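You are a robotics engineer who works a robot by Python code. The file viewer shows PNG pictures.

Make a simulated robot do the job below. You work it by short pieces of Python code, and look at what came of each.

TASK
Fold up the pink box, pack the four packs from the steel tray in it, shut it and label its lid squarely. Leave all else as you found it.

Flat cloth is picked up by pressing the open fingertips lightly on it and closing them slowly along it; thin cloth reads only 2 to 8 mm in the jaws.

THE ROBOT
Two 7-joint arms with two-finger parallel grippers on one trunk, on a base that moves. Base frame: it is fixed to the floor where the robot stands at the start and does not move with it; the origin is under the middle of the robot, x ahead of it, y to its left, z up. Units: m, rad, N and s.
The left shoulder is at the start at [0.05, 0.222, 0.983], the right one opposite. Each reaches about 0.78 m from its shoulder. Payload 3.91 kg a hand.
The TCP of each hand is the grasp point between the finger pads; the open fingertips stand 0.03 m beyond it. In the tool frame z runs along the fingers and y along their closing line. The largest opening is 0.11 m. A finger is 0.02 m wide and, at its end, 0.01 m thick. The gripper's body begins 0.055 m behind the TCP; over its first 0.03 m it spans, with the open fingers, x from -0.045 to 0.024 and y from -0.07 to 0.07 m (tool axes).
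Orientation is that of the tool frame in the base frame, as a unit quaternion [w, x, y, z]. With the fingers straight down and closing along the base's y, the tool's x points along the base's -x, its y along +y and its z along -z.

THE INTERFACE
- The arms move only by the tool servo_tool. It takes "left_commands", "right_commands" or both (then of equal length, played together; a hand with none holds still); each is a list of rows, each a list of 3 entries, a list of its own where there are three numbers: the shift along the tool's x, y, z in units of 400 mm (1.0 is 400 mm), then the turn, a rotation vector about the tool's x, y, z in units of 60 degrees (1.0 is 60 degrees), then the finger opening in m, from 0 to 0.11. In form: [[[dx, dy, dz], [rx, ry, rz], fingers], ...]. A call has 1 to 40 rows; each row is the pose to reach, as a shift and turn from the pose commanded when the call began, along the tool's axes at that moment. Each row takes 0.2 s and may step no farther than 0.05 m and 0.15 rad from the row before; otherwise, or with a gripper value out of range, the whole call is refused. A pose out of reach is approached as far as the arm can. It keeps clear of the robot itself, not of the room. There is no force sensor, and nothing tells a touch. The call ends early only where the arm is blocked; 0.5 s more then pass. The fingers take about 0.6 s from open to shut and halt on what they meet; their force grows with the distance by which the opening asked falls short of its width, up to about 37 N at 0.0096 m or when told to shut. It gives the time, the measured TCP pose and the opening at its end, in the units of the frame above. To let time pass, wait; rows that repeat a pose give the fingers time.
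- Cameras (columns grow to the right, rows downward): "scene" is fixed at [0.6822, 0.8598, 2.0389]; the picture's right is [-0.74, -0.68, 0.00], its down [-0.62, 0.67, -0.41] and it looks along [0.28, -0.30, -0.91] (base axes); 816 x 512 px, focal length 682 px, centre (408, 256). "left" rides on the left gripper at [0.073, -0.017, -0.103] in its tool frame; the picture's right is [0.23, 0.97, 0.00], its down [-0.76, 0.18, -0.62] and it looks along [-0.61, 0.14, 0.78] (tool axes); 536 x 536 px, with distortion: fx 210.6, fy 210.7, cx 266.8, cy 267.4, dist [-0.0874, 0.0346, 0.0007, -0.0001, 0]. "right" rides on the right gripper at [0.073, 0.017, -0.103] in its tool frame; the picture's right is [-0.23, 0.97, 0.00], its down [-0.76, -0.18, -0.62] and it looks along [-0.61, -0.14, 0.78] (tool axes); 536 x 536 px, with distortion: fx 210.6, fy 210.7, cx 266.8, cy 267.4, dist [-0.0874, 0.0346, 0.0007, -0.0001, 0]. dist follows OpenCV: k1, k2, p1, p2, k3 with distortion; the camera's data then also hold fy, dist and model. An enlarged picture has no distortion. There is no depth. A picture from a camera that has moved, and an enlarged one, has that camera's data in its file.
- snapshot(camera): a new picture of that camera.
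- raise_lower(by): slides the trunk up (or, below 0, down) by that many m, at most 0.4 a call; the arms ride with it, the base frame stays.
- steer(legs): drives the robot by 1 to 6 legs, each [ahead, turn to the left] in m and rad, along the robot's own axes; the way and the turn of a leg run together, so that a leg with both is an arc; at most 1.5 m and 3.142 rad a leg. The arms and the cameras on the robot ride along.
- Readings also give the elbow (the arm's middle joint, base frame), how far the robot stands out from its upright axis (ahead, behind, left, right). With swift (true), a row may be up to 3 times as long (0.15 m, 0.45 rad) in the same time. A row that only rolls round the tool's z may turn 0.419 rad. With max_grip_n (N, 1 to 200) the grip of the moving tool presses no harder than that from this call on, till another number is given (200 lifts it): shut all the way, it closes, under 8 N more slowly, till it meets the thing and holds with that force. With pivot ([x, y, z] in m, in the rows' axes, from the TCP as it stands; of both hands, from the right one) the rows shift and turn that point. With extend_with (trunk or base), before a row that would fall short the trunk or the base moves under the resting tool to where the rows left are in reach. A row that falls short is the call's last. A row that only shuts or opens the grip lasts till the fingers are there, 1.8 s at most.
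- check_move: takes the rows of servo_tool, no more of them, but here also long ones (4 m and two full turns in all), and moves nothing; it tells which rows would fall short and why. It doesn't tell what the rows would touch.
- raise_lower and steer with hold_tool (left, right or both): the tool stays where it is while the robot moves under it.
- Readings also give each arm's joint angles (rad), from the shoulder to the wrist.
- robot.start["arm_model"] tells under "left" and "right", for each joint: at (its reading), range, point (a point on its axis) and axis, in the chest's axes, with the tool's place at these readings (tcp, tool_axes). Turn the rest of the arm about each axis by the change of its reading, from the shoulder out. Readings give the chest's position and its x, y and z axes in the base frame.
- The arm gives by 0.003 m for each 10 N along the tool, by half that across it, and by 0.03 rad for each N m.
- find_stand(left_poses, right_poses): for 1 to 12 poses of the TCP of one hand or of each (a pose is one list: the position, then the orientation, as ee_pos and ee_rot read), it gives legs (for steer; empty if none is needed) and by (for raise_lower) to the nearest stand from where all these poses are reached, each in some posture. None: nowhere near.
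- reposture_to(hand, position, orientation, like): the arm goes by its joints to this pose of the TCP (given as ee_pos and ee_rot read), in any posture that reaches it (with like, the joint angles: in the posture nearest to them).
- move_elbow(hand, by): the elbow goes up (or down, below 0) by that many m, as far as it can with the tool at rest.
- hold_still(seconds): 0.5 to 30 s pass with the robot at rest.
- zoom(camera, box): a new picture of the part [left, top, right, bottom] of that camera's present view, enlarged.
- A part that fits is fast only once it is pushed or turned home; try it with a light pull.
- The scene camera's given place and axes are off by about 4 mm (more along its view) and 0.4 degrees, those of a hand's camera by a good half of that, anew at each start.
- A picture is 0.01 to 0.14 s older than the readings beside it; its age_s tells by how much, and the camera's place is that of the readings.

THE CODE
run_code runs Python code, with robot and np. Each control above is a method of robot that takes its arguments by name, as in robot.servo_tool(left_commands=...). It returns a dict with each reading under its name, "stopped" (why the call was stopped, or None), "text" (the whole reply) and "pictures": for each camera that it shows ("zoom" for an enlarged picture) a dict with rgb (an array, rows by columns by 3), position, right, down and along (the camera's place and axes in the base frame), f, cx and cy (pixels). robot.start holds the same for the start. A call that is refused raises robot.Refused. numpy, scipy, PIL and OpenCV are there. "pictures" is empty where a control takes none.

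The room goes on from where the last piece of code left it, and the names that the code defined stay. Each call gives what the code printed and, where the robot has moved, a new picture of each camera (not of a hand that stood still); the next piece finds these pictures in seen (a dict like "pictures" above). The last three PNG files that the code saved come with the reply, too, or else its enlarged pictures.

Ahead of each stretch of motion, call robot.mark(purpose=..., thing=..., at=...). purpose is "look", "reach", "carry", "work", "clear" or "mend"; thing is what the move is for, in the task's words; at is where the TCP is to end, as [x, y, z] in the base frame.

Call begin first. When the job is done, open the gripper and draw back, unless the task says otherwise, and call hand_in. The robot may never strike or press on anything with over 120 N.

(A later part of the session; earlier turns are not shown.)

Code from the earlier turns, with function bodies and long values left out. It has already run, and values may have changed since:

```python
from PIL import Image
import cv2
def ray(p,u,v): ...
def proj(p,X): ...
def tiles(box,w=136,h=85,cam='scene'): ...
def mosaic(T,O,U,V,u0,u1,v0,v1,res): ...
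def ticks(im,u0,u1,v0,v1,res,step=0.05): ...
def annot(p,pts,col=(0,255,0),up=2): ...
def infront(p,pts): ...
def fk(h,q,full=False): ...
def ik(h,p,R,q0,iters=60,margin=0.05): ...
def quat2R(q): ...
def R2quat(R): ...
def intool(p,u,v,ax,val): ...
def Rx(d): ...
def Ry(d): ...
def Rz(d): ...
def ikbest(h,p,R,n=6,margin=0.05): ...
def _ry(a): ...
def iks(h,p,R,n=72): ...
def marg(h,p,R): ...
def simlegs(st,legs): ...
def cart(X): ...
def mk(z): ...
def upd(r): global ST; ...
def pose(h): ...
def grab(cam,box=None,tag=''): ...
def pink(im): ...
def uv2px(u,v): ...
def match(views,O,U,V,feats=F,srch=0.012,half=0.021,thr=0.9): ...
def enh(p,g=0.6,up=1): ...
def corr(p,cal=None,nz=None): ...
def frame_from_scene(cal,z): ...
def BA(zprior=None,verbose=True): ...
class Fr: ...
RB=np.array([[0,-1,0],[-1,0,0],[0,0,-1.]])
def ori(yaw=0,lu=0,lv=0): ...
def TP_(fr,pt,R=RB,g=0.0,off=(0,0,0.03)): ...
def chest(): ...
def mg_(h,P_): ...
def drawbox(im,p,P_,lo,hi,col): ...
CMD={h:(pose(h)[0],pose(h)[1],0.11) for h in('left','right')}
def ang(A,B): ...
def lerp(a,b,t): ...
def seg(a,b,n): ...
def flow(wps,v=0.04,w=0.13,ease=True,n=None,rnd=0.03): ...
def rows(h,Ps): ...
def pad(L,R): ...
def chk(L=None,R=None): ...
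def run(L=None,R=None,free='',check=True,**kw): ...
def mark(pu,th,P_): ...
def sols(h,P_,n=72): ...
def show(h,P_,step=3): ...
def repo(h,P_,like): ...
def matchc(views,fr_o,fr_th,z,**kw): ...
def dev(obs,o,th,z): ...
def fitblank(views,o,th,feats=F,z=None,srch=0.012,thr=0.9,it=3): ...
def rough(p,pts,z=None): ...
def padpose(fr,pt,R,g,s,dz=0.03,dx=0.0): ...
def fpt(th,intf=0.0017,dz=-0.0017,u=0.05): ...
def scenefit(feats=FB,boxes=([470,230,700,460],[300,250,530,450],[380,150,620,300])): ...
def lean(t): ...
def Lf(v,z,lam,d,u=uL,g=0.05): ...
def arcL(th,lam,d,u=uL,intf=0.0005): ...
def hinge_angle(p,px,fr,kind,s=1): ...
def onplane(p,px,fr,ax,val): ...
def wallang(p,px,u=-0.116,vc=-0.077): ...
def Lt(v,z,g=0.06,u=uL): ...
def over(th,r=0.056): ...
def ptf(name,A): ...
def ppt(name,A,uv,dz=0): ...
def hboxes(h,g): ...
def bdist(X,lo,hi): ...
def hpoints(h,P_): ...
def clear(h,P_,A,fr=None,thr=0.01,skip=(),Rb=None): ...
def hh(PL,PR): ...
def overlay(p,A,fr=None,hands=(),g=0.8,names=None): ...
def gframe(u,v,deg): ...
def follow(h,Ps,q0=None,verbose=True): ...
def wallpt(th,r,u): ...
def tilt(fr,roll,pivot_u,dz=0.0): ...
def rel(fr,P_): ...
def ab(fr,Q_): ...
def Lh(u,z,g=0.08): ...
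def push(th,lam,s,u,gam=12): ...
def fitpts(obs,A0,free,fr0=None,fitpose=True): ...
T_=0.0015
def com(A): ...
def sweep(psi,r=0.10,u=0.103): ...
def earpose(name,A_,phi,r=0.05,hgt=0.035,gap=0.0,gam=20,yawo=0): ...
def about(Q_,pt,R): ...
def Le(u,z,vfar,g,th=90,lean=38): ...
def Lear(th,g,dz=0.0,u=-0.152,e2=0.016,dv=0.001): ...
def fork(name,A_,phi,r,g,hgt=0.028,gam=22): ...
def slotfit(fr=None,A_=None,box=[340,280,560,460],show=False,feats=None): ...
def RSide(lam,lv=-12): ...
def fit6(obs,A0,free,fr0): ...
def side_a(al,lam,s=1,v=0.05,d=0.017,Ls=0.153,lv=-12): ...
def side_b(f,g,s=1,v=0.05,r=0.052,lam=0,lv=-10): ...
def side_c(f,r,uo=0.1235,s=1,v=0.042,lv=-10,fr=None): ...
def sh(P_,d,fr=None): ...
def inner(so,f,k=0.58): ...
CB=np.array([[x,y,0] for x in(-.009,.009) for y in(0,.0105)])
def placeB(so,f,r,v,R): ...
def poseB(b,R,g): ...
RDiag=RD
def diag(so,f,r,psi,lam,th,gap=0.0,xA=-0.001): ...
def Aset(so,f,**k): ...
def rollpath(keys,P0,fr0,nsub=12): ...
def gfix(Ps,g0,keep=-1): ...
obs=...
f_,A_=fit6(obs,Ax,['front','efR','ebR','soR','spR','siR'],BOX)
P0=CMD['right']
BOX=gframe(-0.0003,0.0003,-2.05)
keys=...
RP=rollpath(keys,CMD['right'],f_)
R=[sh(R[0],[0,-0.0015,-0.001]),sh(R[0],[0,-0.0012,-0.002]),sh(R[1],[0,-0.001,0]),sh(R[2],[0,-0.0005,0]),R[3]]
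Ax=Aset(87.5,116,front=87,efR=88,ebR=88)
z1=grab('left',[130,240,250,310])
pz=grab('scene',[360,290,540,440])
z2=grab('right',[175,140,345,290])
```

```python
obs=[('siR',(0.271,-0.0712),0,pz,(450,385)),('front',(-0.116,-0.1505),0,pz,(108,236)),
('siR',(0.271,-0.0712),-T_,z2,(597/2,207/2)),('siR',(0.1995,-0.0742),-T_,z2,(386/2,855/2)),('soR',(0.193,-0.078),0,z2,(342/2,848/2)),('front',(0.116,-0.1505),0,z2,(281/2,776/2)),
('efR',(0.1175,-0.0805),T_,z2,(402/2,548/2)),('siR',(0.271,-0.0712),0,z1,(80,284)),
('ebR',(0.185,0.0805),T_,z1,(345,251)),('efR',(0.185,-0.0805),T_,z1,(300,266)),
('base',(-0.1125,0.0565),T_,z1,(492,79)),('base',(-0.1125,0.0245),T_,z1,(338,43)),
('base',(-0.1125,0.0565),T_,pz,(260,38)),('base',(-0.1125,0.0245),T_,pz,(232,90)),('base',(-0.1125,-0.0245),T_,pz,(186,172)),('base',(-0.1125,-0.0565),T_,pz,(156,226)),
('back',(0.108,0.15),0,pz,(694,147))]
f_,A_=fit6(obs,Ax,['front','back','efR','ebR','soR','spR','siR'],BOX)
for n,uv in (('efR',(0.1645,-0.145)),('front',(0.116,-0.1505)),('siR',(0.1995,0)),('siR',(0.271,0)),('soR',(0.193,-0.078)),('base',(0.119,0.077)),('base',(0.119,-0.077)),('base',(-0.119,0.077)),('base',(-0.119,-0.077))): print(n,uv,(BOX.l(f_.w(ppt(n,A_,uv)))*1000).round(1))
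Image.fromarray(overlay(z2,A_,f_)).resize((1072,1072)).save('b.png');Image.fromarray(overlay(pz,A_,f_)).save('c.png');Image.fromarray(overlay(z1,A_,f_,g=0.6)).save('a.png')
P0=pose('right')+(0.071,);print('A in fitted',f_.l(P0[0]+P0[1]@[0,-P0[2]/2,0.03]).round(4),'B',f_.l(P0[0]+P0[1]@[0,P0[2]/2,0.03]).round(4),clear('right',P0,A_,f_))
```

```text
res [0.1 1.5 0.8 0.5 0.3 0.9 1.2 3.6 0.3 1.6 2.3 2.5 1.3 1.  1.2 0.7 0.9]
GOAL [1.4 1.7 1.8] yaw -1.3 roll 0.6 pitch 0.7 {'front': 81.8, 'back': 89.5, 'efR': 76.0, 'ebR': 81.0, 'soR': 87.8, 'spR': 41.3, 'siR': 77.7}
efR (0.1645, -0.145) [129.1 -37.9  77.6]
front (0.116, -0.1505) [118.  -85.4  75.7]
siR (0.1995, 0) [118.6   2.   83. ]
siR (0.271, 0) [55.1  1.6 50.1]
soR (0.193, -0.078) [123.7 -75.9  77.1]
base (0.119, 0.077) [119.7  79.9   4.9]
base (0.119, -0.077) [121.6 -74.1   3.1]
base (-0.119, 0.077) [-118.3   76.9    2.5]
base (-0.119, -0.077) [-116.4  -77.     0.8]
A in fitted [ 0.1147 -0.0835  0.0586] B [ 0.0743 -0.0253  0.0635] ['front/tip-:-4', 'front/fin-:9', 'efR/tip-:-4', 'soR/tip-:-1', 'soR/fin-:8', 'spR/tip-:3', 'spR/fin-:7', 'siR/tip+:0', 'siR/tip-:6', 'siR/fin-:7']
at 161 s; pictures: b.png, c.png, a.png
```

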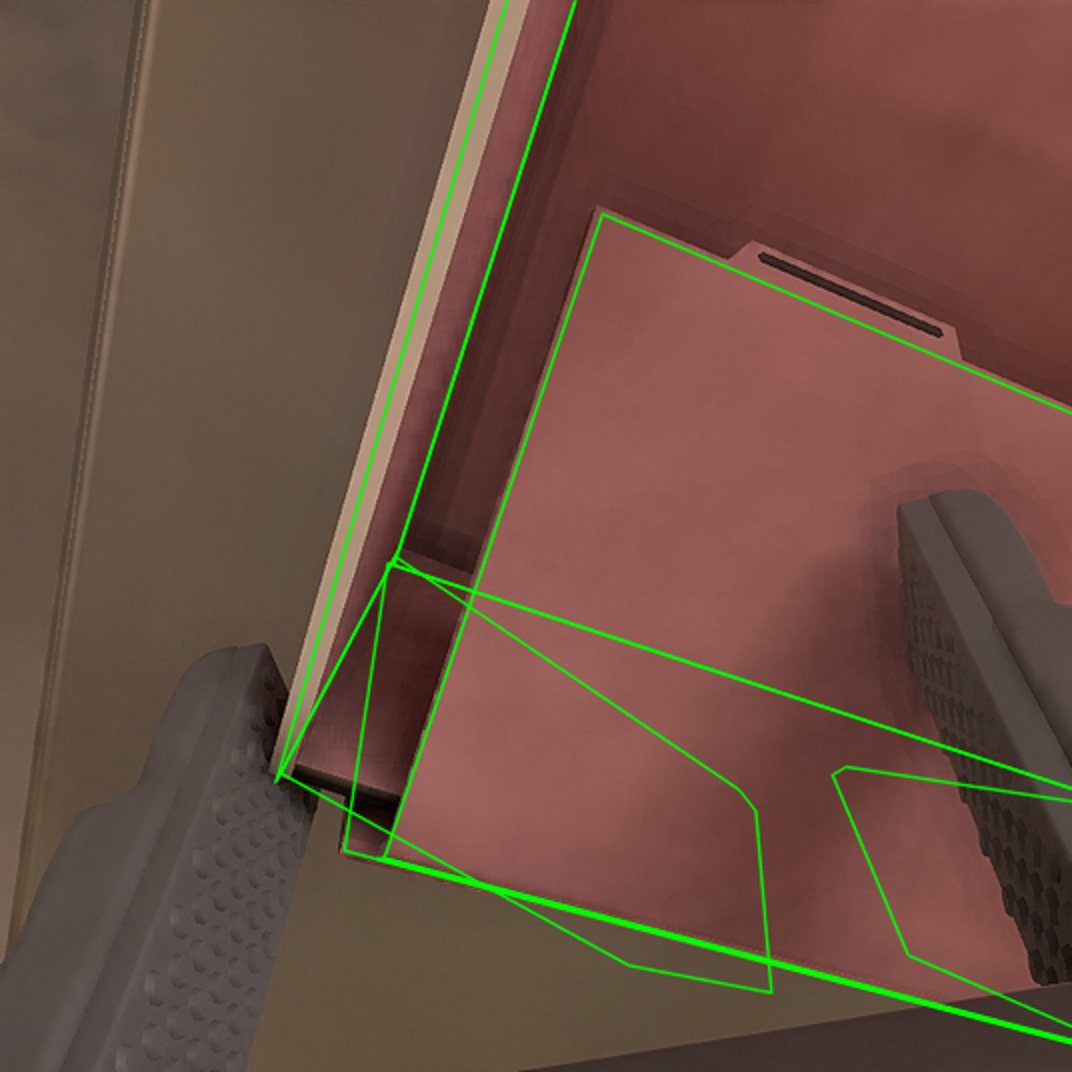

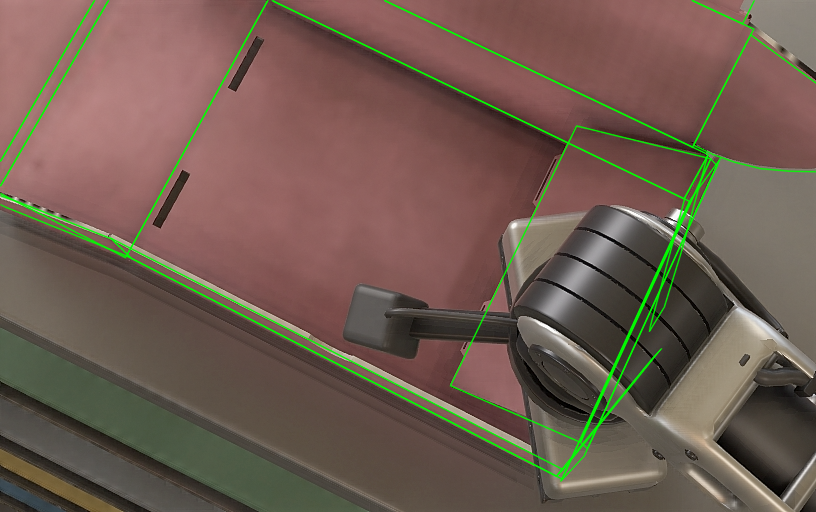

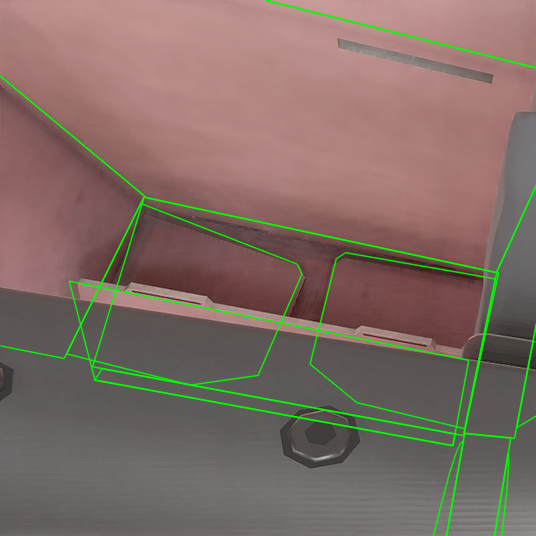

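```python
def drawhand(im,p,h,g):
    c=corr(p);P0=(p['tcp'],p['R']);im=im.copy()
    for k in('tip+','tip-'):
        lo,hi=hboxes(h,g)[k];X=np.array([[x,y,z] for x in(lo[0],hi[0]) for y in(lo[1],hi[1]) for z in(lo[2],hi[2])])
        q=proj(c,X@P0[1].T+P0[0])
        for i in range(8):
            for j in range(i):
                if bin(i^j).count('1')==1: cv2.line(im,tuple((q[i]*16).astype(int).tolist()),tuple((q[j]*16).astype(int).tolist()),(0,255,255),1,cv2.LINE_AA,4)
    return im
Image.fromarray(drawhand(enh(z2,0.6),z2,'right',0.0708)).resize((1072,1072),Image.LANCZOS).save('a.png')
o,d=ray(corr(z2),272/2,772/2);ot=(o-z2['tcp'])@z2['R'];dt=d@z2['R'];X=ot+dt*(-0.0354-ot[1])/dt[1];print(X,BOX.l(z2['tcp']+z2['R']@X))
```

```text
[ 0.0065542  -0.0354      0.00806975] [ 0.11234508 -0.08630315  0.08248205]
at 161 s; pictures: a.png
```

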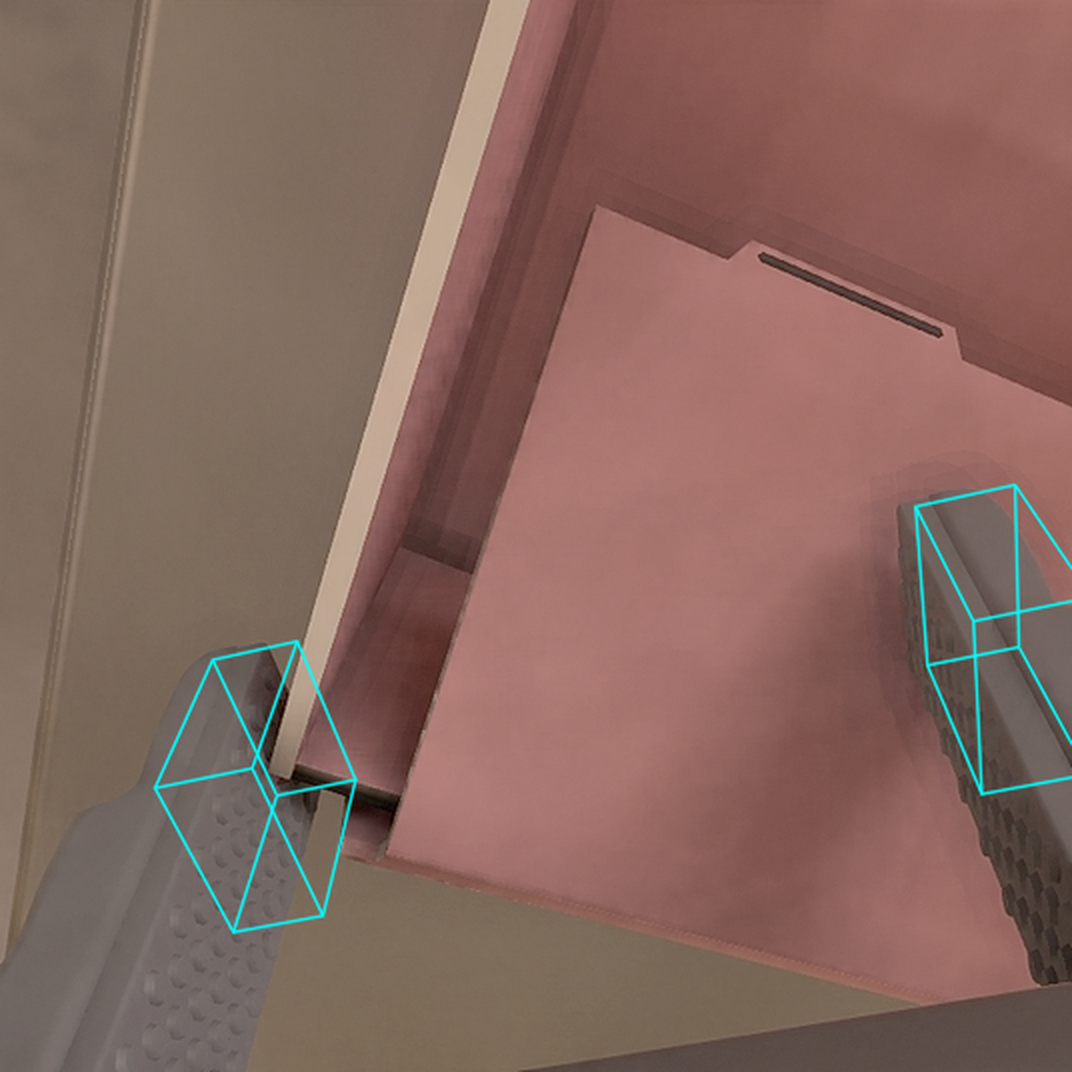

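```python
P0=CMD['right'];a0=BOX.l(P0[0]+P0[1]@[0,-P0[2]/2,0.03]);print(a0)
def cornerpose(a,psi,g,lam=0): return TP_(BOX,a,RDiag(psi,lam),g,off=(0,-g/2,0.03))
e_=np.array([0.77,0.64,0]);aK=a0+0.003*e_+[0,0.001,0]
# box is expected to come 4 mm toward the robot as the inner finger drags it
fK=Fr(BOX.w([-0.0005,0.001,0]),BOX.th)
R=[];
for f,r,psi,k in ((126,.038,55,0.4),(137,.041,54,0.8),(147,.044,53,1),(157,.047,51,1),(165,.049,49,1)):
    H,t,n=inner(88.5,f);c=H+t*r+n*0.0015;a=a0+(aK-a0)*k;Rn=RDiag(psi,0)
    cu=(CB@Rn.T)[:,0].max();g=(a[0]-(c[0]-0.0005-cu))/np.cos(np.radians(psi));a=np.array([a[0],a[1],c[2]])
    P_=cornerpose(a,psi,g);R.append(P_);print(f,round(g,4),a.round(4),(a+Rn[:,1]*g).round(4),clear('right',P_,Aset(88.5,f,front=87,efR=89,ebR=89),fK,thr=0.005))
```

```text
[ 0.11696604 -0.08151336  0.05871726]
126 0.0743 [ 0.1179 -0.0803  0.0563] [ 0.0753 -0.0195  0.0563] ['front/tip-:0', 'efR/tip-:0', 'soR/tip-:-0', 'spR/tip-:3', 'siR/tip+:2']
137 0.0699 [ 0.1188 -0.0792  0.0478] [ 0.0777 -0.0226  0.0478] ['front/tip-:0', 'front/fin-:-0', 'efR/tip-:-0', 'efR/fin-:1', 'soR/tip-:-1', 'soR/fin-:-1', 'spR/tip-:3', 'spR/fin-:2', 'siR/tip+:-0']
147 0.0627 [ 0.1193 -0.0786  0.04  ] [ 0.0816 -0.0286  0.04  ] ['front/tip-:0', 'front/fin-:-0', 'efR/tip-:0', 'efR/fin-:-0', 'soR/tip-:-1', 'soR/fin-:-1', 'spR/fin-:2', 'siR/tip+:2']
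157 0.0509 [ 0.1193 -0.0786  0.033 ] [ 0.0872 -0.039   0.033 ] ['front/tip-:1', 'front/fin-:-0', 'efR/tip-:1', 'efR/fin-:-0', 'soR/tip-:-1', 'soR/fin-:-1', 'spR/fin-:2', 'siR/tip+:1']
165 0.04 [ 0.1193 -0.0786  0.0287] [ 0.093  -0.0484  0.0287] ['front/tip-:1', 'front/fin-:0', 'efR/tip-:1', 'efR/fin-:0', 'soR/tip-:-1', 'soR/fin-:-1', 'spR/fin-:2', 'siR/tip+:-0']
at 161 s; pictures: none, as the robot has not moved
```

```python
gs=[0.071,0.0675,0.0615,0.051,0.040]
R=[(p+Rm[:,1]*(-1)*(g-gn)/2,Rm,gn) for (p,Rm,g),gn in zip(R,gs)];R=R+[R[-1]]
mark('work','right side wall of the pink box',R[-1]);r=run(R=R,free='')
Ax=Aset(88.5,165,front=87,efR=89,ebR=89)
z1=grab('left',[130,220,250,310]);pz=grab('scene',[360,290,540,440]);z2=grab('right',[195,150,345,290])
Image.fromarray(enh(z1,0.6,2)).save('a.png');Image.fromarray(enh(z2,0.6,2)).save('b.png');Image.fromarray(overlay(pz,Ax)).save('c.png')
```

```text
check: 6 rows; every row is in reach
t 162.4 stopped None ["right joints allow a turn about the tool's z of: [0.873, -5.236]"]
left tip [-154.5   76.    12.9] err [-0.5  2.3  3.8] [  5. -18.  -2.] g 0.0021 q [ 1.48  0.72 -1.72  1.22  2.26 -1.12 -1.3 ]
right tip [106.3 -62.7  27.9] err [ 0.2  0.8 -0.8] [-0.  2. -5.] g 0.041 q [ 1.3   0.62 -1.34  1.98  1.4  -1.72  2.22]
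at 162 s; pictures: scene, right, a.png, b.png, c.png
```

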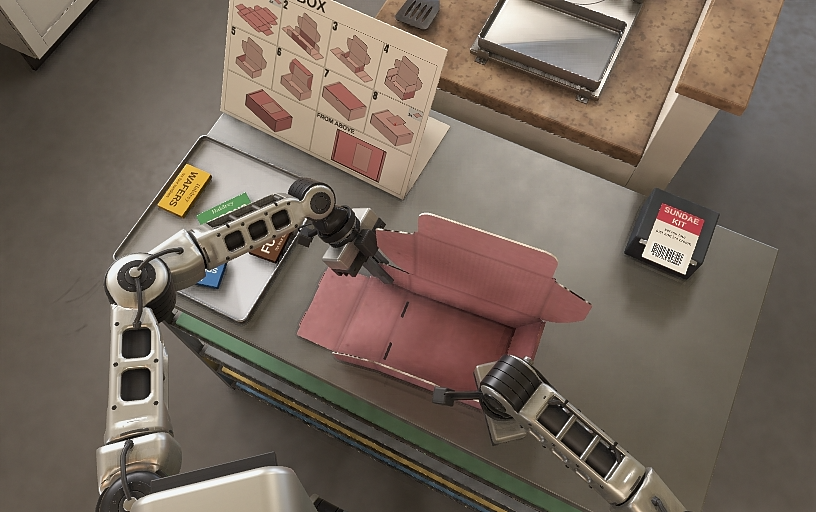

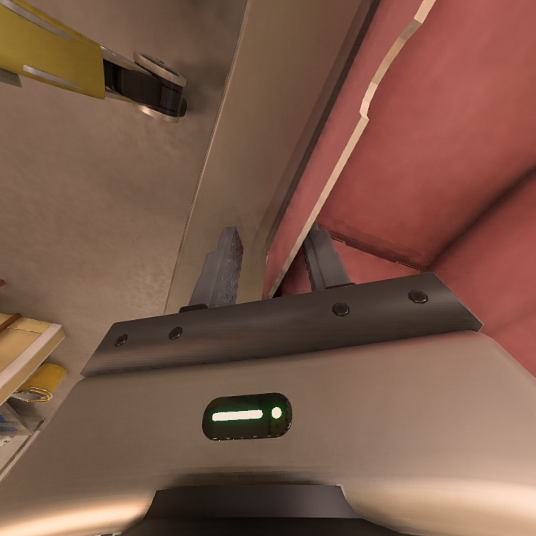

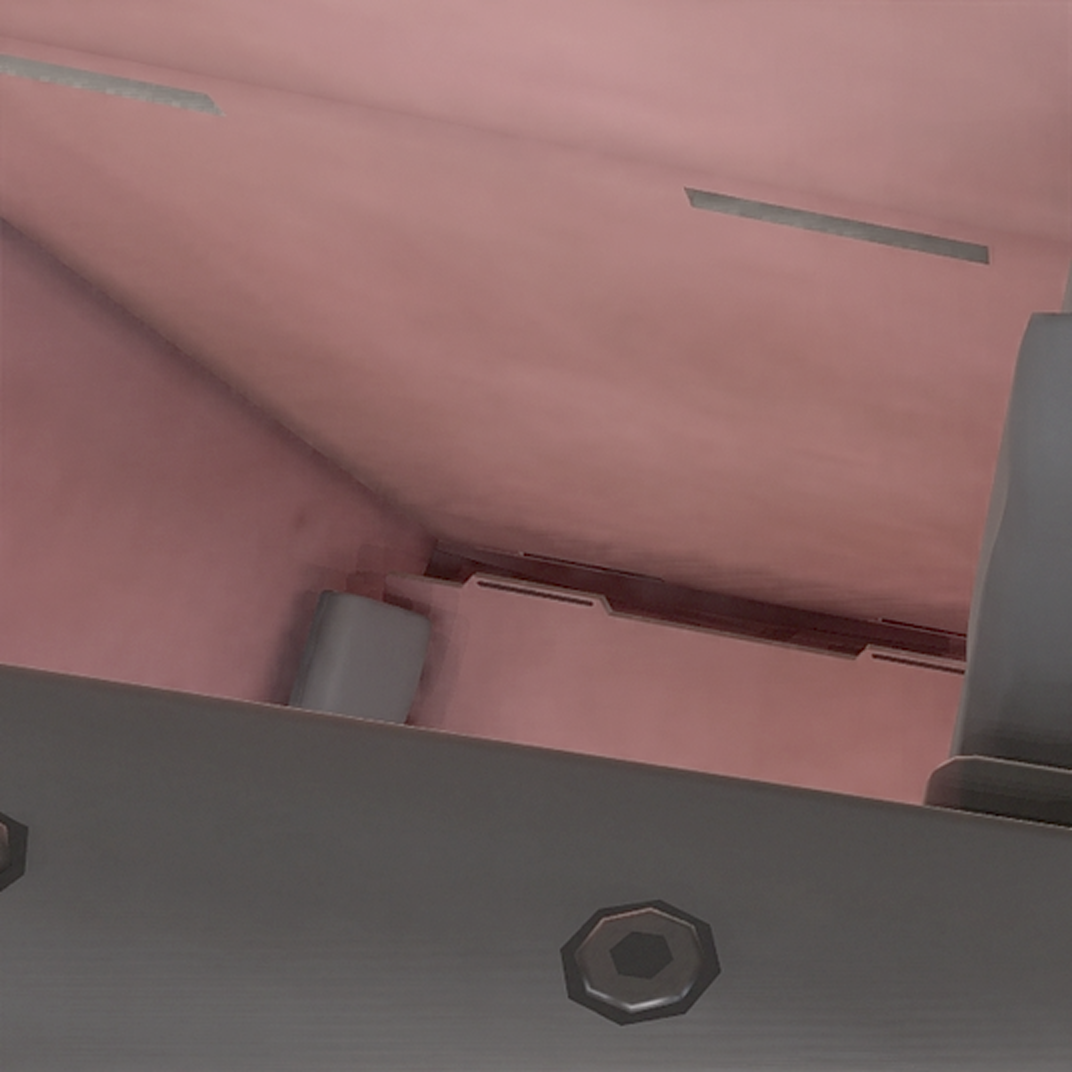

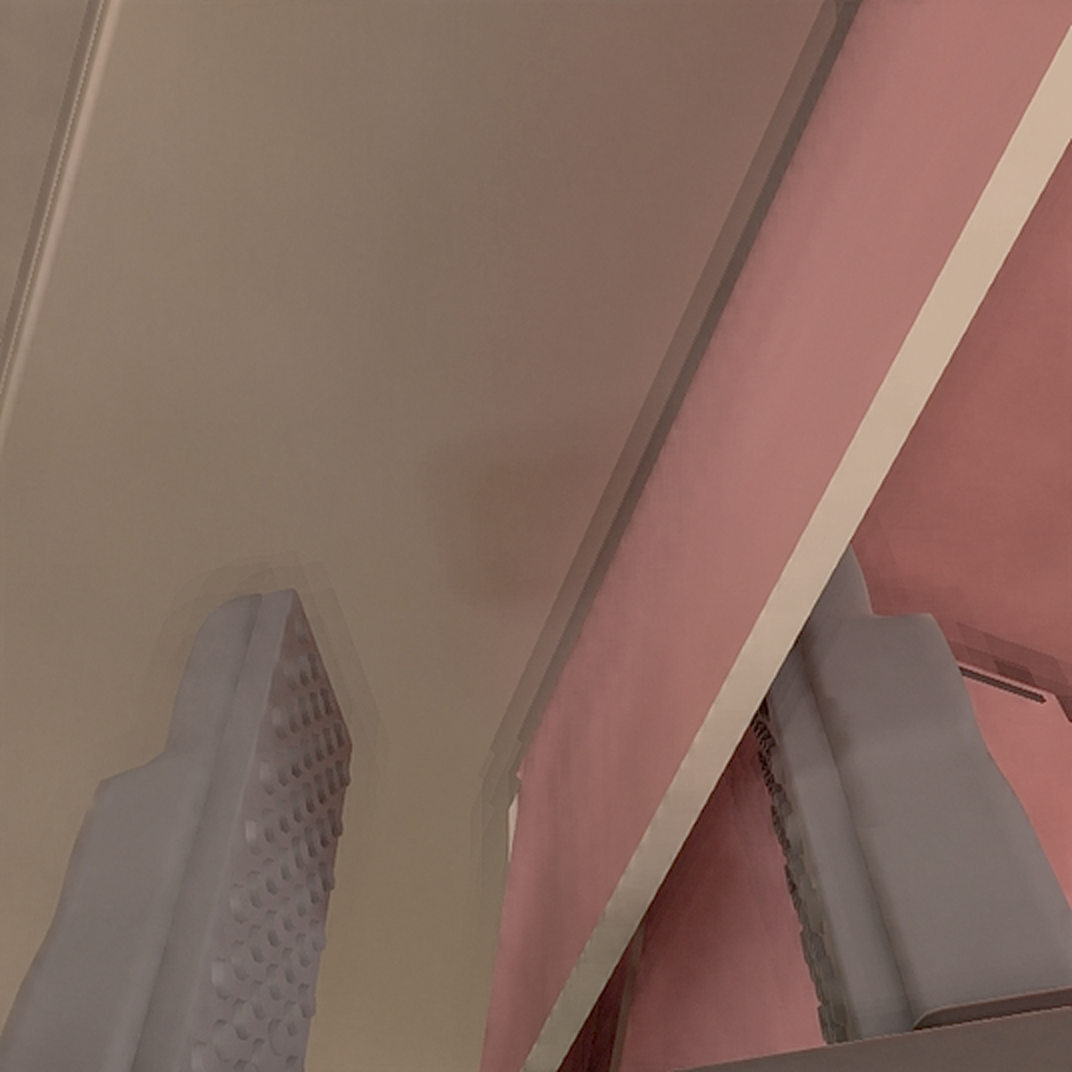

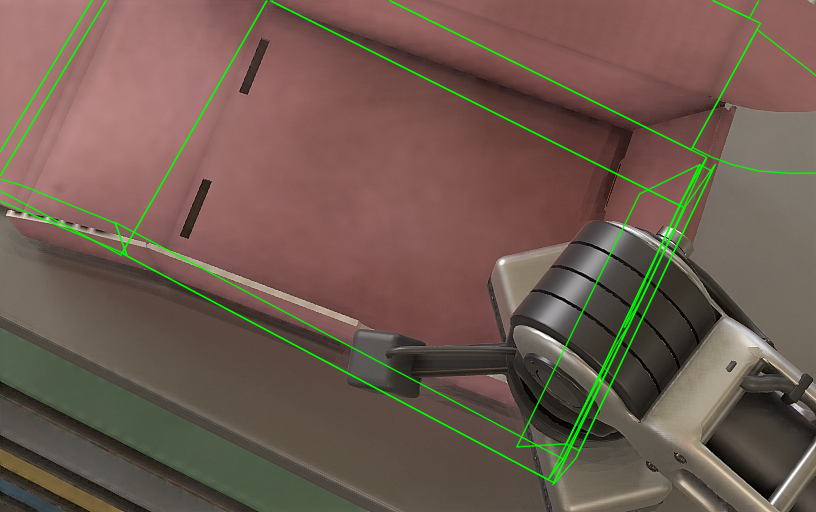

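```python
pr=grab('right')
obs=[('front',(-0.116,-0.1505),0,pz,(148,244)),('base',(0.119,-0.078),-T_,z2,(517/2,775/2)),
('siR',(0.271,-0.0712),-T_,z1,(384/2,576/2)),('siR',(0.274,-0.056),0,z1,(476/2,574/2)),('siR',(0.274,-0.0245),0,z1,(603/2,596/2)),('siR',(0.274,0.0245),0,z1,(868/2,647/2)),
('base',(0.1145,-0.0755),T_,z1,(436/2,541/2)),('base',(0.1125,-0.0565),T_,z1,(523/2,553/2)),('base',(0.1125,0.0245),T_,z1,(880/2,621/2)),
('base',(-0.1125,0.0565),T_,z1,(988/2,255/2)),('base',(-0.1125,0.0245),T_,z1,(688/2,197/2)),('base',(-0.1125,-0.0245),T_,z1,(214/2,104/2)),
('base',(-0.1125,0.0565),T_,pz,(265,40)),('base',(-0.1125,0.0245),T_,pz,(243,94)),('base',(-0.1125,-0.0245),T_,pz,(207,180)),('base',(-0.1125,-0.0565),T_,pz,(184,237)),
('back',(0.108,0.15),0,pz,(712,96)),('siR',(0.271,0.0712),-T_,pz,(631,131)),('soR',(0.193,0.078),0,pz,(735,108)),('front',(0.014,-0.1505),0,pr,(363,113))]
fr1=gframe(0.008,0.014,4.5)
f_,A_=fit6(obs[:-1],Aset(88,150,front=82),['front','back','soR','spR','siR'],fr1)
for n,uv in (('efR',(0.1645,-0.145)),('front',(0.116,-0.1505)),('siR',(0.1995,0)),('siR',(0.271,0)),('soR',(0.193,-0.078))): print(n,uv,(ppt(n,A_,uv)*1000).round(1))
Image.fromarray(overlay(pr,A_,f_)).resize((1072,1072)).save('b.png');Image.fromarray(overlay(pz,A_,f_)).save('c.png');Image.fromarray(overlay(z1,A_,f_,g=0.6)).resize((1072,1072)).save('a.png')
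P0=pose('right')+(0.041,);print('A in fitted',f_.l(P0[0]+P0[1]@[0,-P0[2]/2,0.03]).round(4),'B',f_.l(P0[0]+P0[1]@[0,P0[2]/2,0.03]).round(4),clear('right',P0,A_,f_))
```

```text
res [0.5 1.7 0.9 3.3 1.9 4.2 0.5 1.  1.2 1.9 1.7 0.8 1.4 0.9 1.2 0.8 0.5 2.5
 1.5]
GOAL [10.1 15.1  3. ] yaw 5.1 roll 1.3 pitch -0.1 {'front': 84.5, 'back': 88.6, 'soR': 88.7, 'spR': 47.8, 'siR': 104.2}
efR (0.1645, -0.145) [127.7 -36.7  73.2]
front (0.116, -0.1505) [116.  -84.   74.2]
siR (0.1995, 0) [115.9   0.   79.5]
siR (0.271, 0) [80.9  0.  17.1]
soR (0.193, -0.078) [120.7 -78.   75. ]
A in fitted [ 0.0978 -0.1064  0.0225] B [ 0.0752 -0.0722  0.0231] ['front/tip+:0', 'front/fin+:2', 'siR/tip+:-0']
at 162 s; pictures: b.png, c.png, a.png
```

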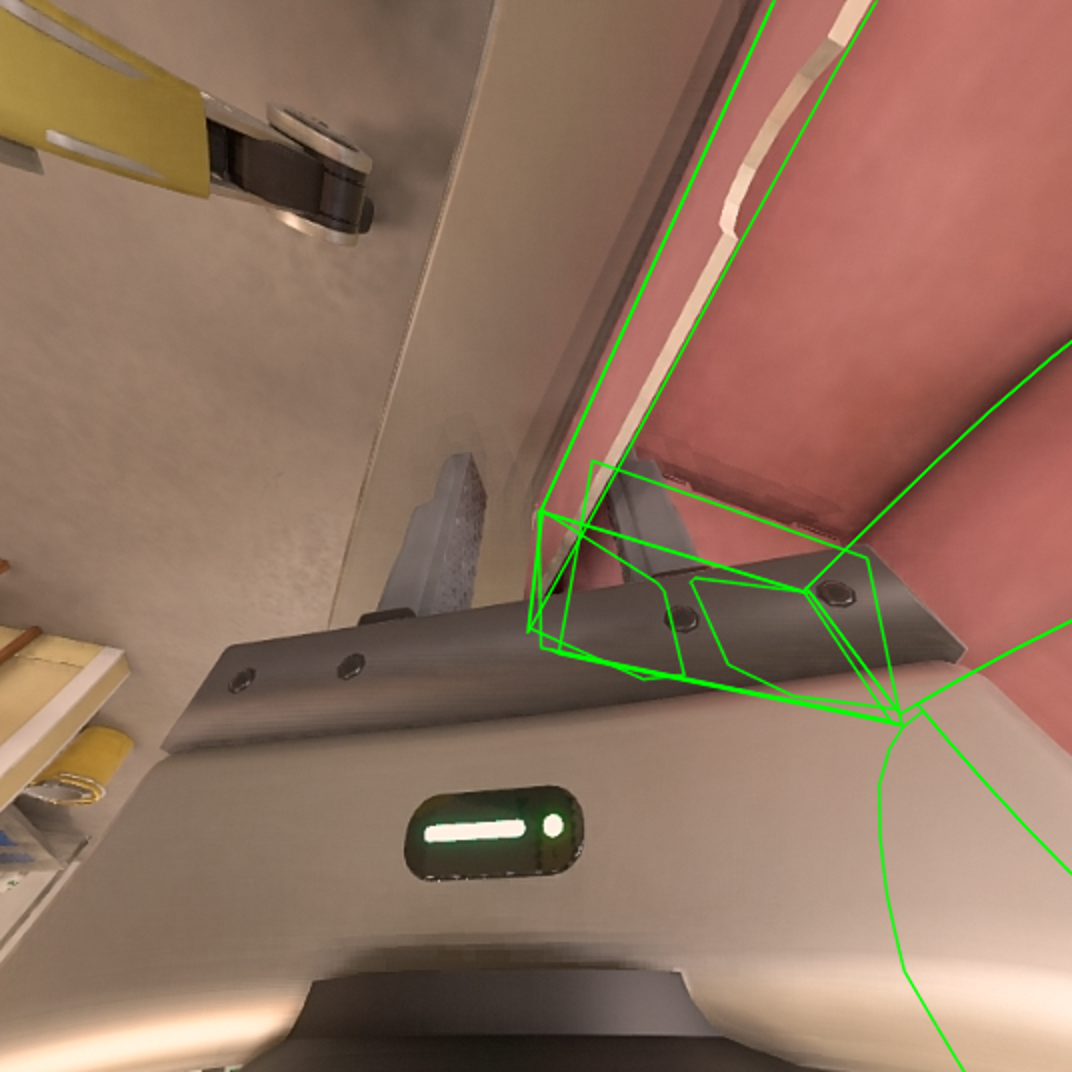

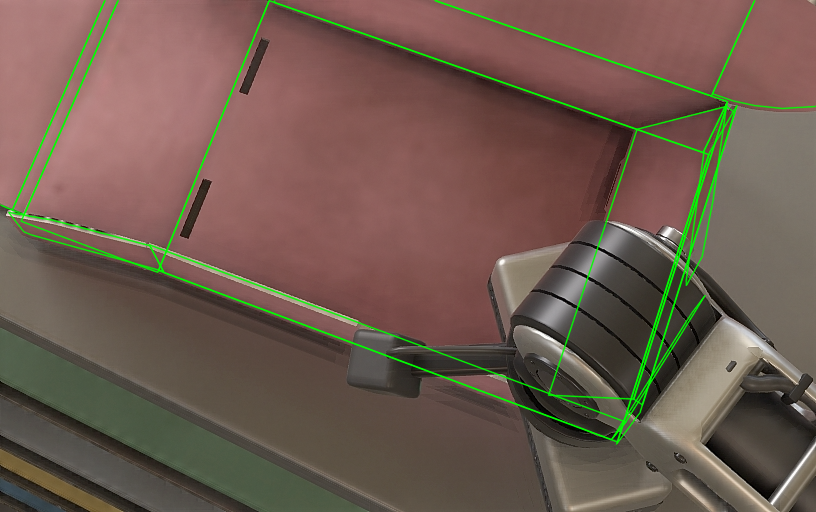

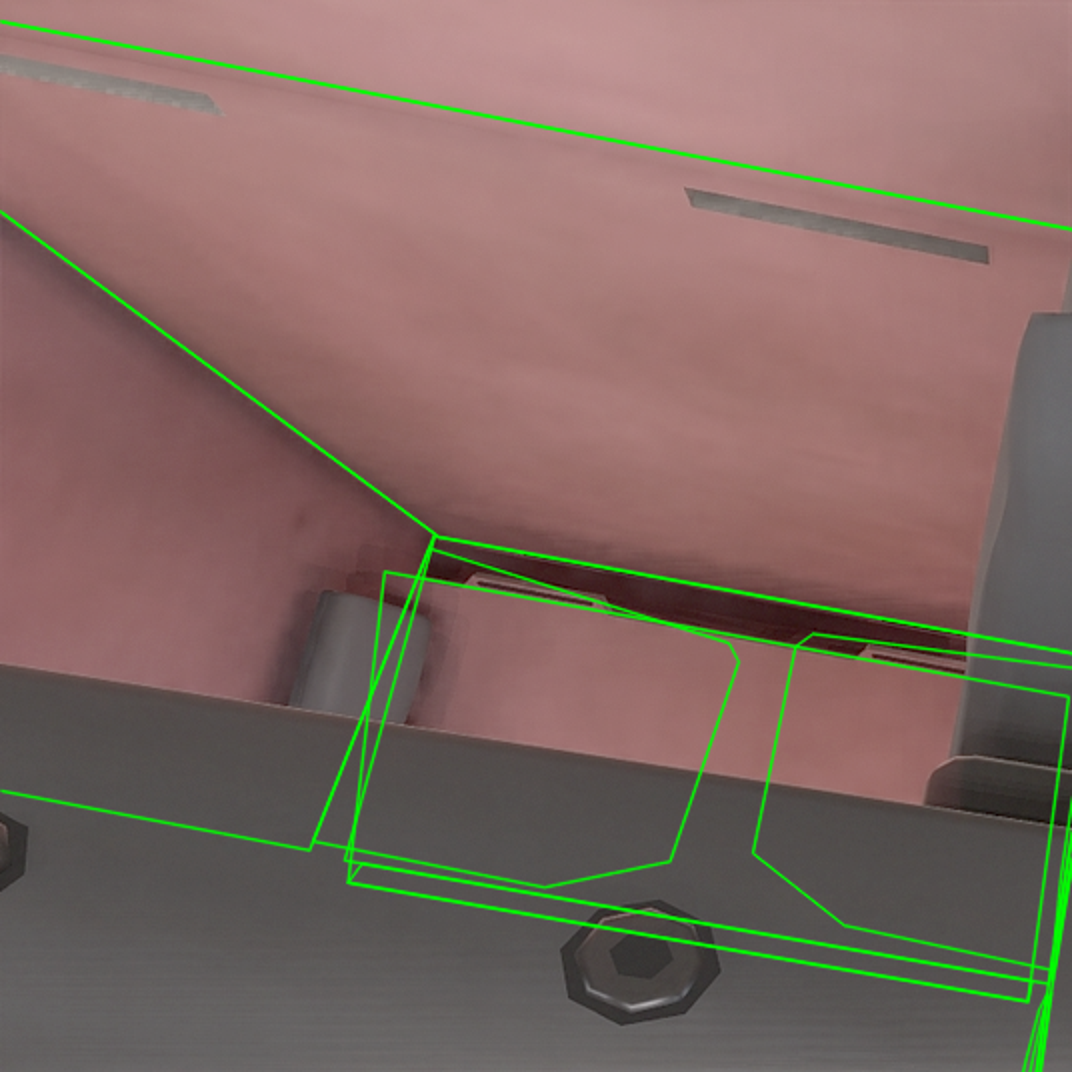

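```python
BOX=gframe(0.0101,0.0151,5.1)
P0=CMD['right'];b0=BOX.l(P0[0]+P0[1]@[0,P0[2]/2,0.03]);print(b0,np.degrees(np.arctan2(*(BOX.R.T@P0[1][:,1])[[1,0]])))
R=[]
for psi,g in ((52,0.050),(45,0.058),(37,0.058),(29,0.058),(21,0.058),(13,0.058),(6,0.052),(1,0.044)):
    Rn=RDiag(psi,0);C=CB@Rn.T;C0=CB@(BOX.R.T@P0[1]).T
    b=np.array([b0[0]+C0[:,0].max()-C[:,0].max()+0.002*(56-psi)/56,b0[1]+C0[:,1].min()-C[:,1].min(),b0[2]+0.002*(56-psi)/56]);P_=poseB(b,Rn,g);R.append(P_)
    print(psi,b.round(4),(b-Rn[:,1]*g).round(4),clear('right',P_,A_,f_,thr=0.008))
bE=b.copy()
for g,ua,z in ((0.036,0.1235,0.029),(0.027,0.122,0.027),(0.018,0.1212,0.024),(0.011,0.1208,0.021)):
    R.append(cornerpose([ua,bE[1]+0.001,z],0,g))
chk(None,R)
```

```text
[ 0.07461092 -0.07342514  0.02870248] 123.84999999999998
52 [ 0.0751 -0.0729  0.0288] [ 0.1059 -0.1123  0.0288] ['front/tip+:-1', 'front/fin+:1', 'siR/tip+:-0']
45 [ 0.0761 -0.0721  0.0291] [ 0.1171 -0.1131  0.0291] ['front/tip+:-0', 'front/fin+:2', 'siR/tip+:-0']
37 [ 0.0773 -0.0713  0.0294] [ 0.1237 -0.1062  0.0294] ['front/tip+:1', 'front/fin+:3', 'siR/tip+:1']
29 [ 0.0787 -0.0706  0.0297] [ 0.1294 -0.0987  0.0297] ['front/tip+:-0', 'front/fin+:1', 'siR/tip+:1']
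21 [ 0.0801 -0.07    0.03  ] [ 0.1343 -0.0908  0.03  ] ['front/tip+:-1', 'front/fin+:1', 'siR/tip+:1']
13 [ 0.0816 -0.0697  0.0302] [ 0.1381 -0.0827  0.0302] ['front/tip+:-1', 'front/fin+:2', 'siR/tip+:1']
6 [ 0.0829 -0.0695  0.0305] [ 0.1346 -0.0749  0.0305] ['front/tip+:-1', 'front/fin+:1', 'siR/tip+:0']
1 [ 0.0839 -0.0694  0.0307] [ 0.1279 -0.0702  0.0307] ['front/tip+:-2', 'front/fin+:1', 'efR/tip-:6', 'efR/fin-:6', 'soR/tip-:7', 'soR/fin-:7', 'spR/fin-:7', 'siR/tip+:-0']
check: 12 rows; every row is in reach
at 162 s; pictures: scene
```

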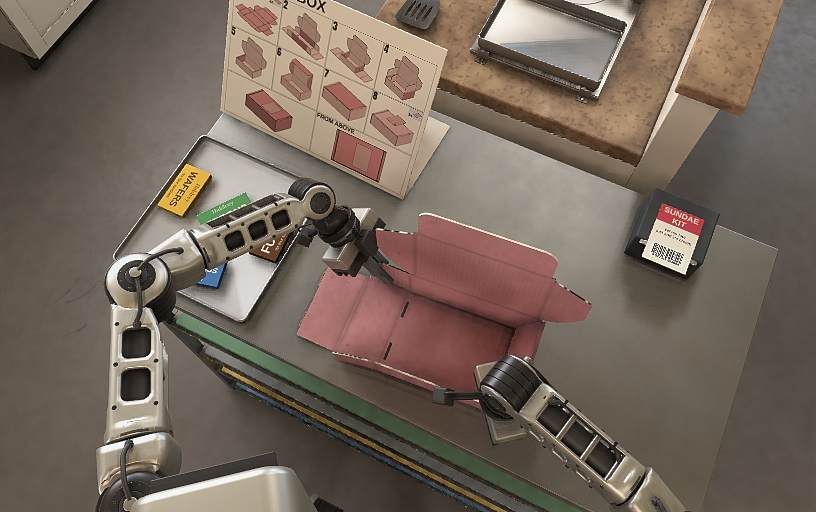

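```python
R=[]
for psi,g in ((52,0.050),(44,0.058),(36,0.058),(28,0.058),(20,0.058),(12,0.058),(4,0.053),(-4,0.048),(-12,0.043)):
    Rn=RDiag(psi,0);C=CB@Rn.T;C0=CB@(BOX.R.T@P0[1]).T;k=min(1,(56-psi)/56)
    b=np.array([b0[0]+C0[:,0].max()-C[:,0].max()+0.002*k,b0[1]+C0[:,1].min()-C[:,1].min(),b0[2]+0.002*k]);R.append(poseB(b,Rn,g))
aE=b-Rn[:,1]*g;print(aE)
for g,ua,z,psi in ((0.035,0.1235,0.030,-12),(0.026,0.1228,0.028,-10),(0.018,0.1218,0.025,-6),(0.011,0.1208,0.022,0)):
    R.append(cornerpose([ua,aE[1]+0.001,z],psi,g))
R.append(R[-1])
mark('work','right side wall of the pink box',R[-1]);r=run(R=R,free='')
Ax=Aset(89.5,178,front=85,efR=90,ebR=90)
z1=grab('left',[150,220,250,310]);pz=grab('scene',[360,280,550,430]);z2=grab('right',[195,150,345,290])
Image.fromarray(enh(z1,0.6,2)).save('a.png');Image.fromarray(enh(z2,0.6,2)).save('b.png');Image.fromarray(overlay(pz,Ax)).save('c.png')
```

```text
[ 0.12427455 -0.05851172  0.03070248]
check: 14 rows; every row is in reach
t 165.5 stopped None ["right joints allow a turn about the tool's z of: [1.92, -4.014]"]
left tip [-154.5   81.    16.3] err [1.2 2.4 7.5] [ 4. -2. -1.] g 0.0021 q [ 1.49  0.71 -1.73  1.22  2.25 -1.12 -1.29]
right tip [114.7 -57.8  22. ] err [-0.5 -0.3  0. ] [1. 3. 5.] g 0.012 q [ 1.32  0.67 -1.36  1.86  1.4  -1.67  1.08]
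at 166 s; pictures: scene, right, a.png, b.png, c.png
```

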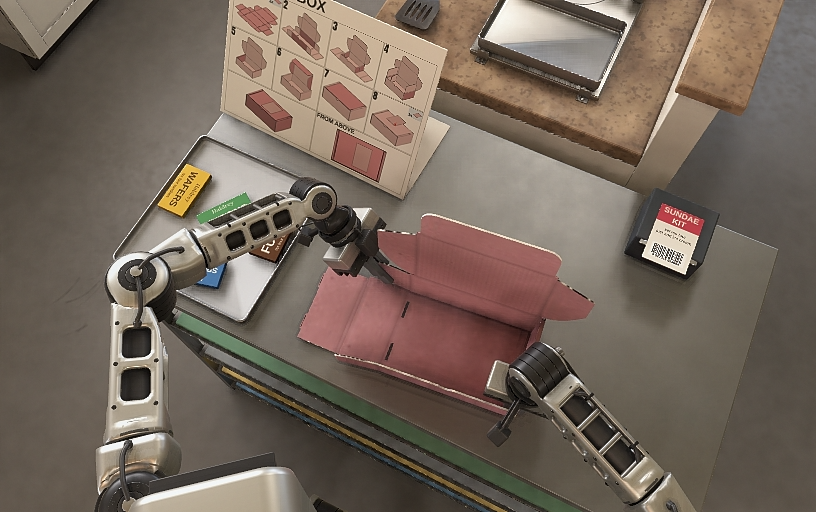

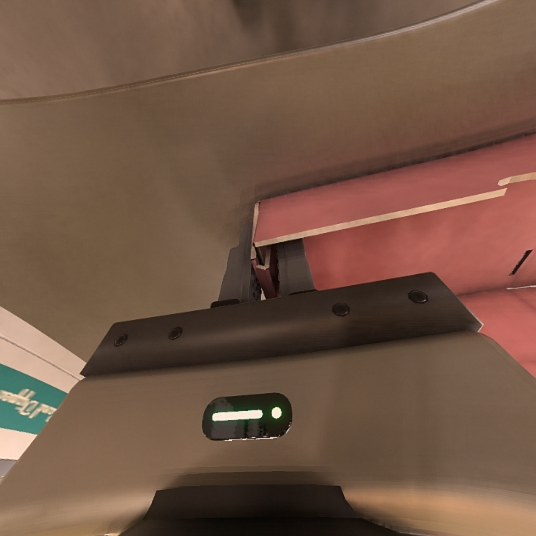

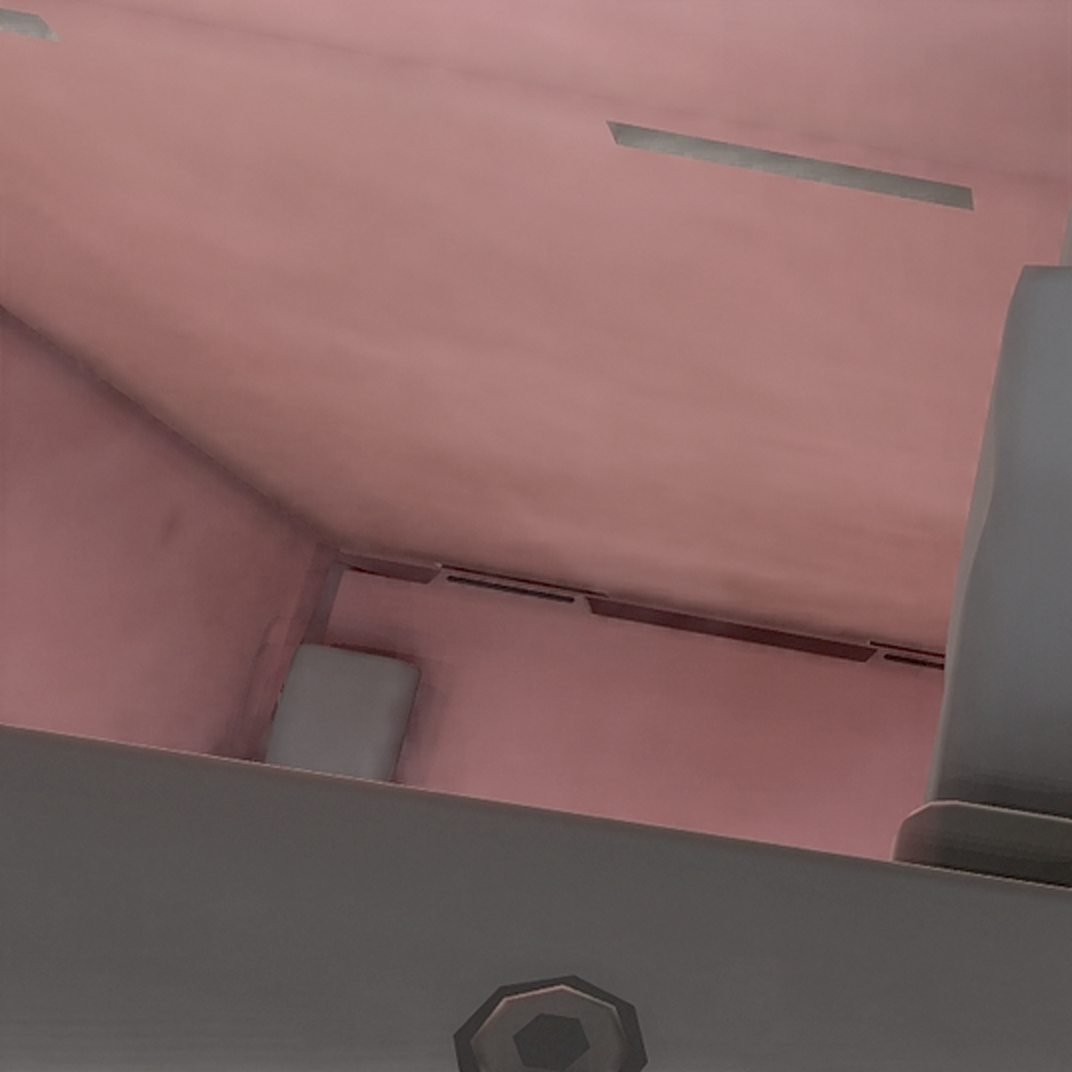

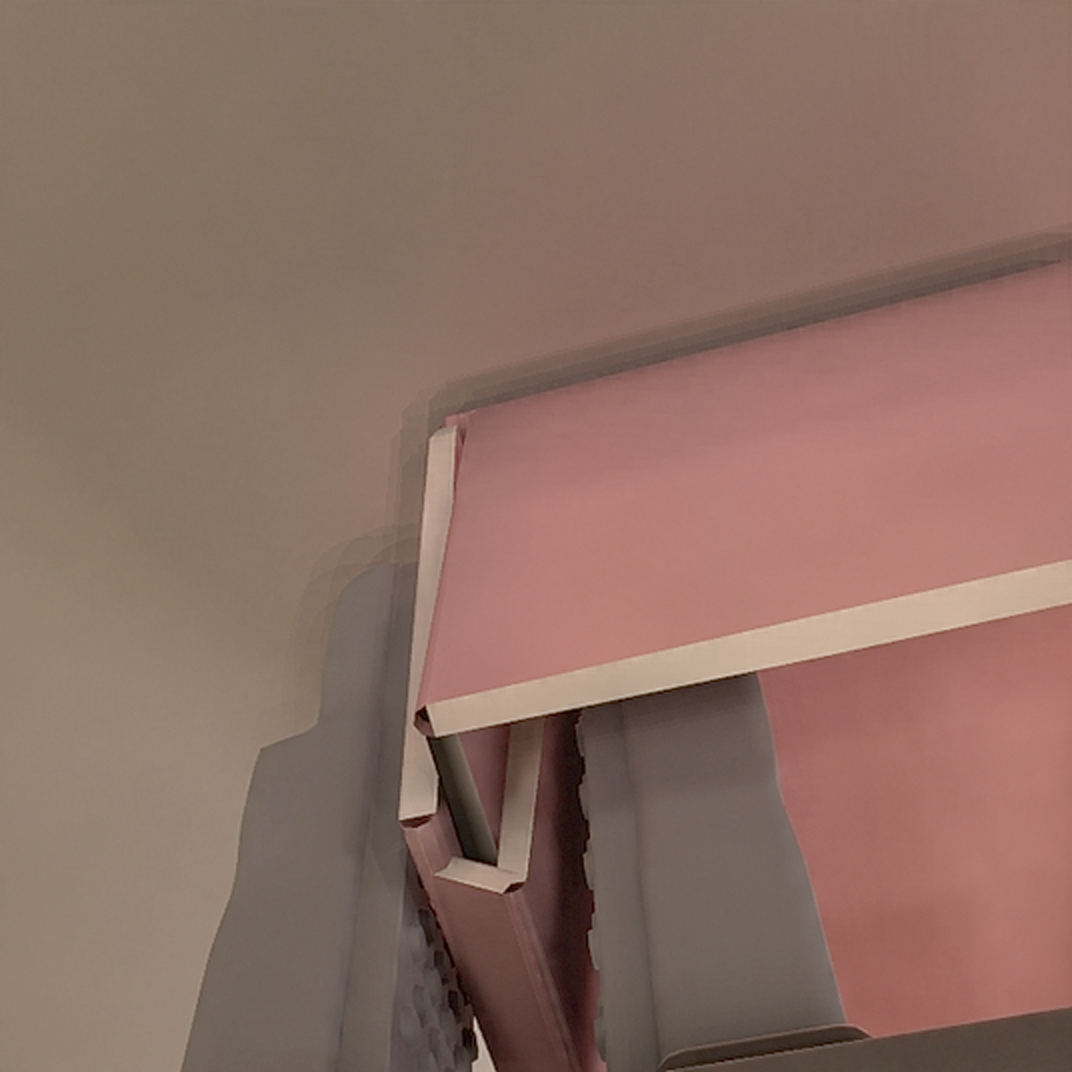

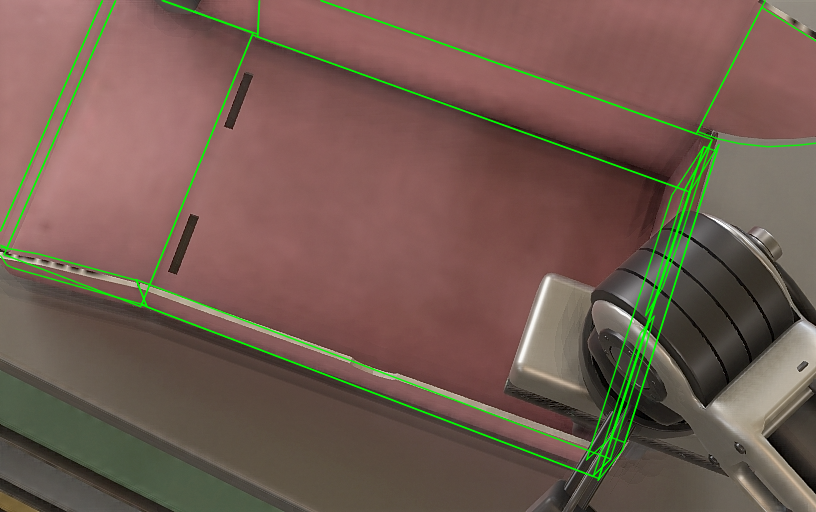

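```python
v_=aE[1]+0.001
R=[TP_(BOX,[0.1156,v_,z],RB,g) for z,g in ((0.020,0.0075),(0.017,0.0075),(0.014,0.0075),(0.014,0.0075))]
mark('work','tabs of the right side wall',R[-1]);r=run(R=R,free='')
z1=grab('left',[170,235,250,300]);z2=grab('right',[225,185,305,290])
Image.fromarray(enh(z1,0.6,2)).save('a.png');Image.fromarray(enh(z2,0.6,2)).save('b.png');print(r['text'])
```

```text
check: 4 rows; every row is in reach
t 166.6 stopped None ["right joints allow a turn about the tool's z of: [1.92, -4.014]"]
left tip [-154.5   81.    16.4] err [1.3 2.4 7.7] [ 5.  3. -1.] g 0.0021 q [ 1.49  0.71 -1.73  1.22  2.25 -1.11 -1.28]
right tip [116.6 -57.4  16.5] err [1.1 0.1 2.5] [2. 1. 5.] g 0.0096 q [ 1.31  0.67 -1.37  1.86  1.39 -1.66  1.08]
time: 166.6
left_ee_pos: [1.0266, 0.5482, 0.9405]
left_ee_rot: [0.032, 0.935, 0.139, -0.325]
left_grip_width: 0.0021
left_joint angles: [1.487, 0.714, -1.726, 1.222, 2.248, -1.114, -1.285]
left_elbow: [1.1853, 0.8561, 1.1504]
right_ee_pos: [0.7056, 0.5732, 0.947]
right_ee_rot: [0.001, 0.561, 0.828, 0.0]
right_grip_width: 0.0096
right_joint angles: [1.312, 0.67, -1.37, 1.861, 1.388, -1.663, 1.075]
right_elbow: [0.4229, 0.6257, 1.1148]
right joints allow a turn about the tool's z of: [1.92, -4.014]
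trunk travel left (down, up): [-0.415, 0.068]
robot x, y, heading: [0.7158, 1.0131, -1.277]
stands out: [0.594, 0.293, 0.466, 0.455]
chest position: [0.7156, 1.0152, 1.173]
chest axes: [[0.2883, -0.9575, 0.0017], [0.9575, 0.2883, 0.0004], [-0.0009, 0.0015, 1.0]]
at 167 s; pictures: scene, right, a.png, b.png
```

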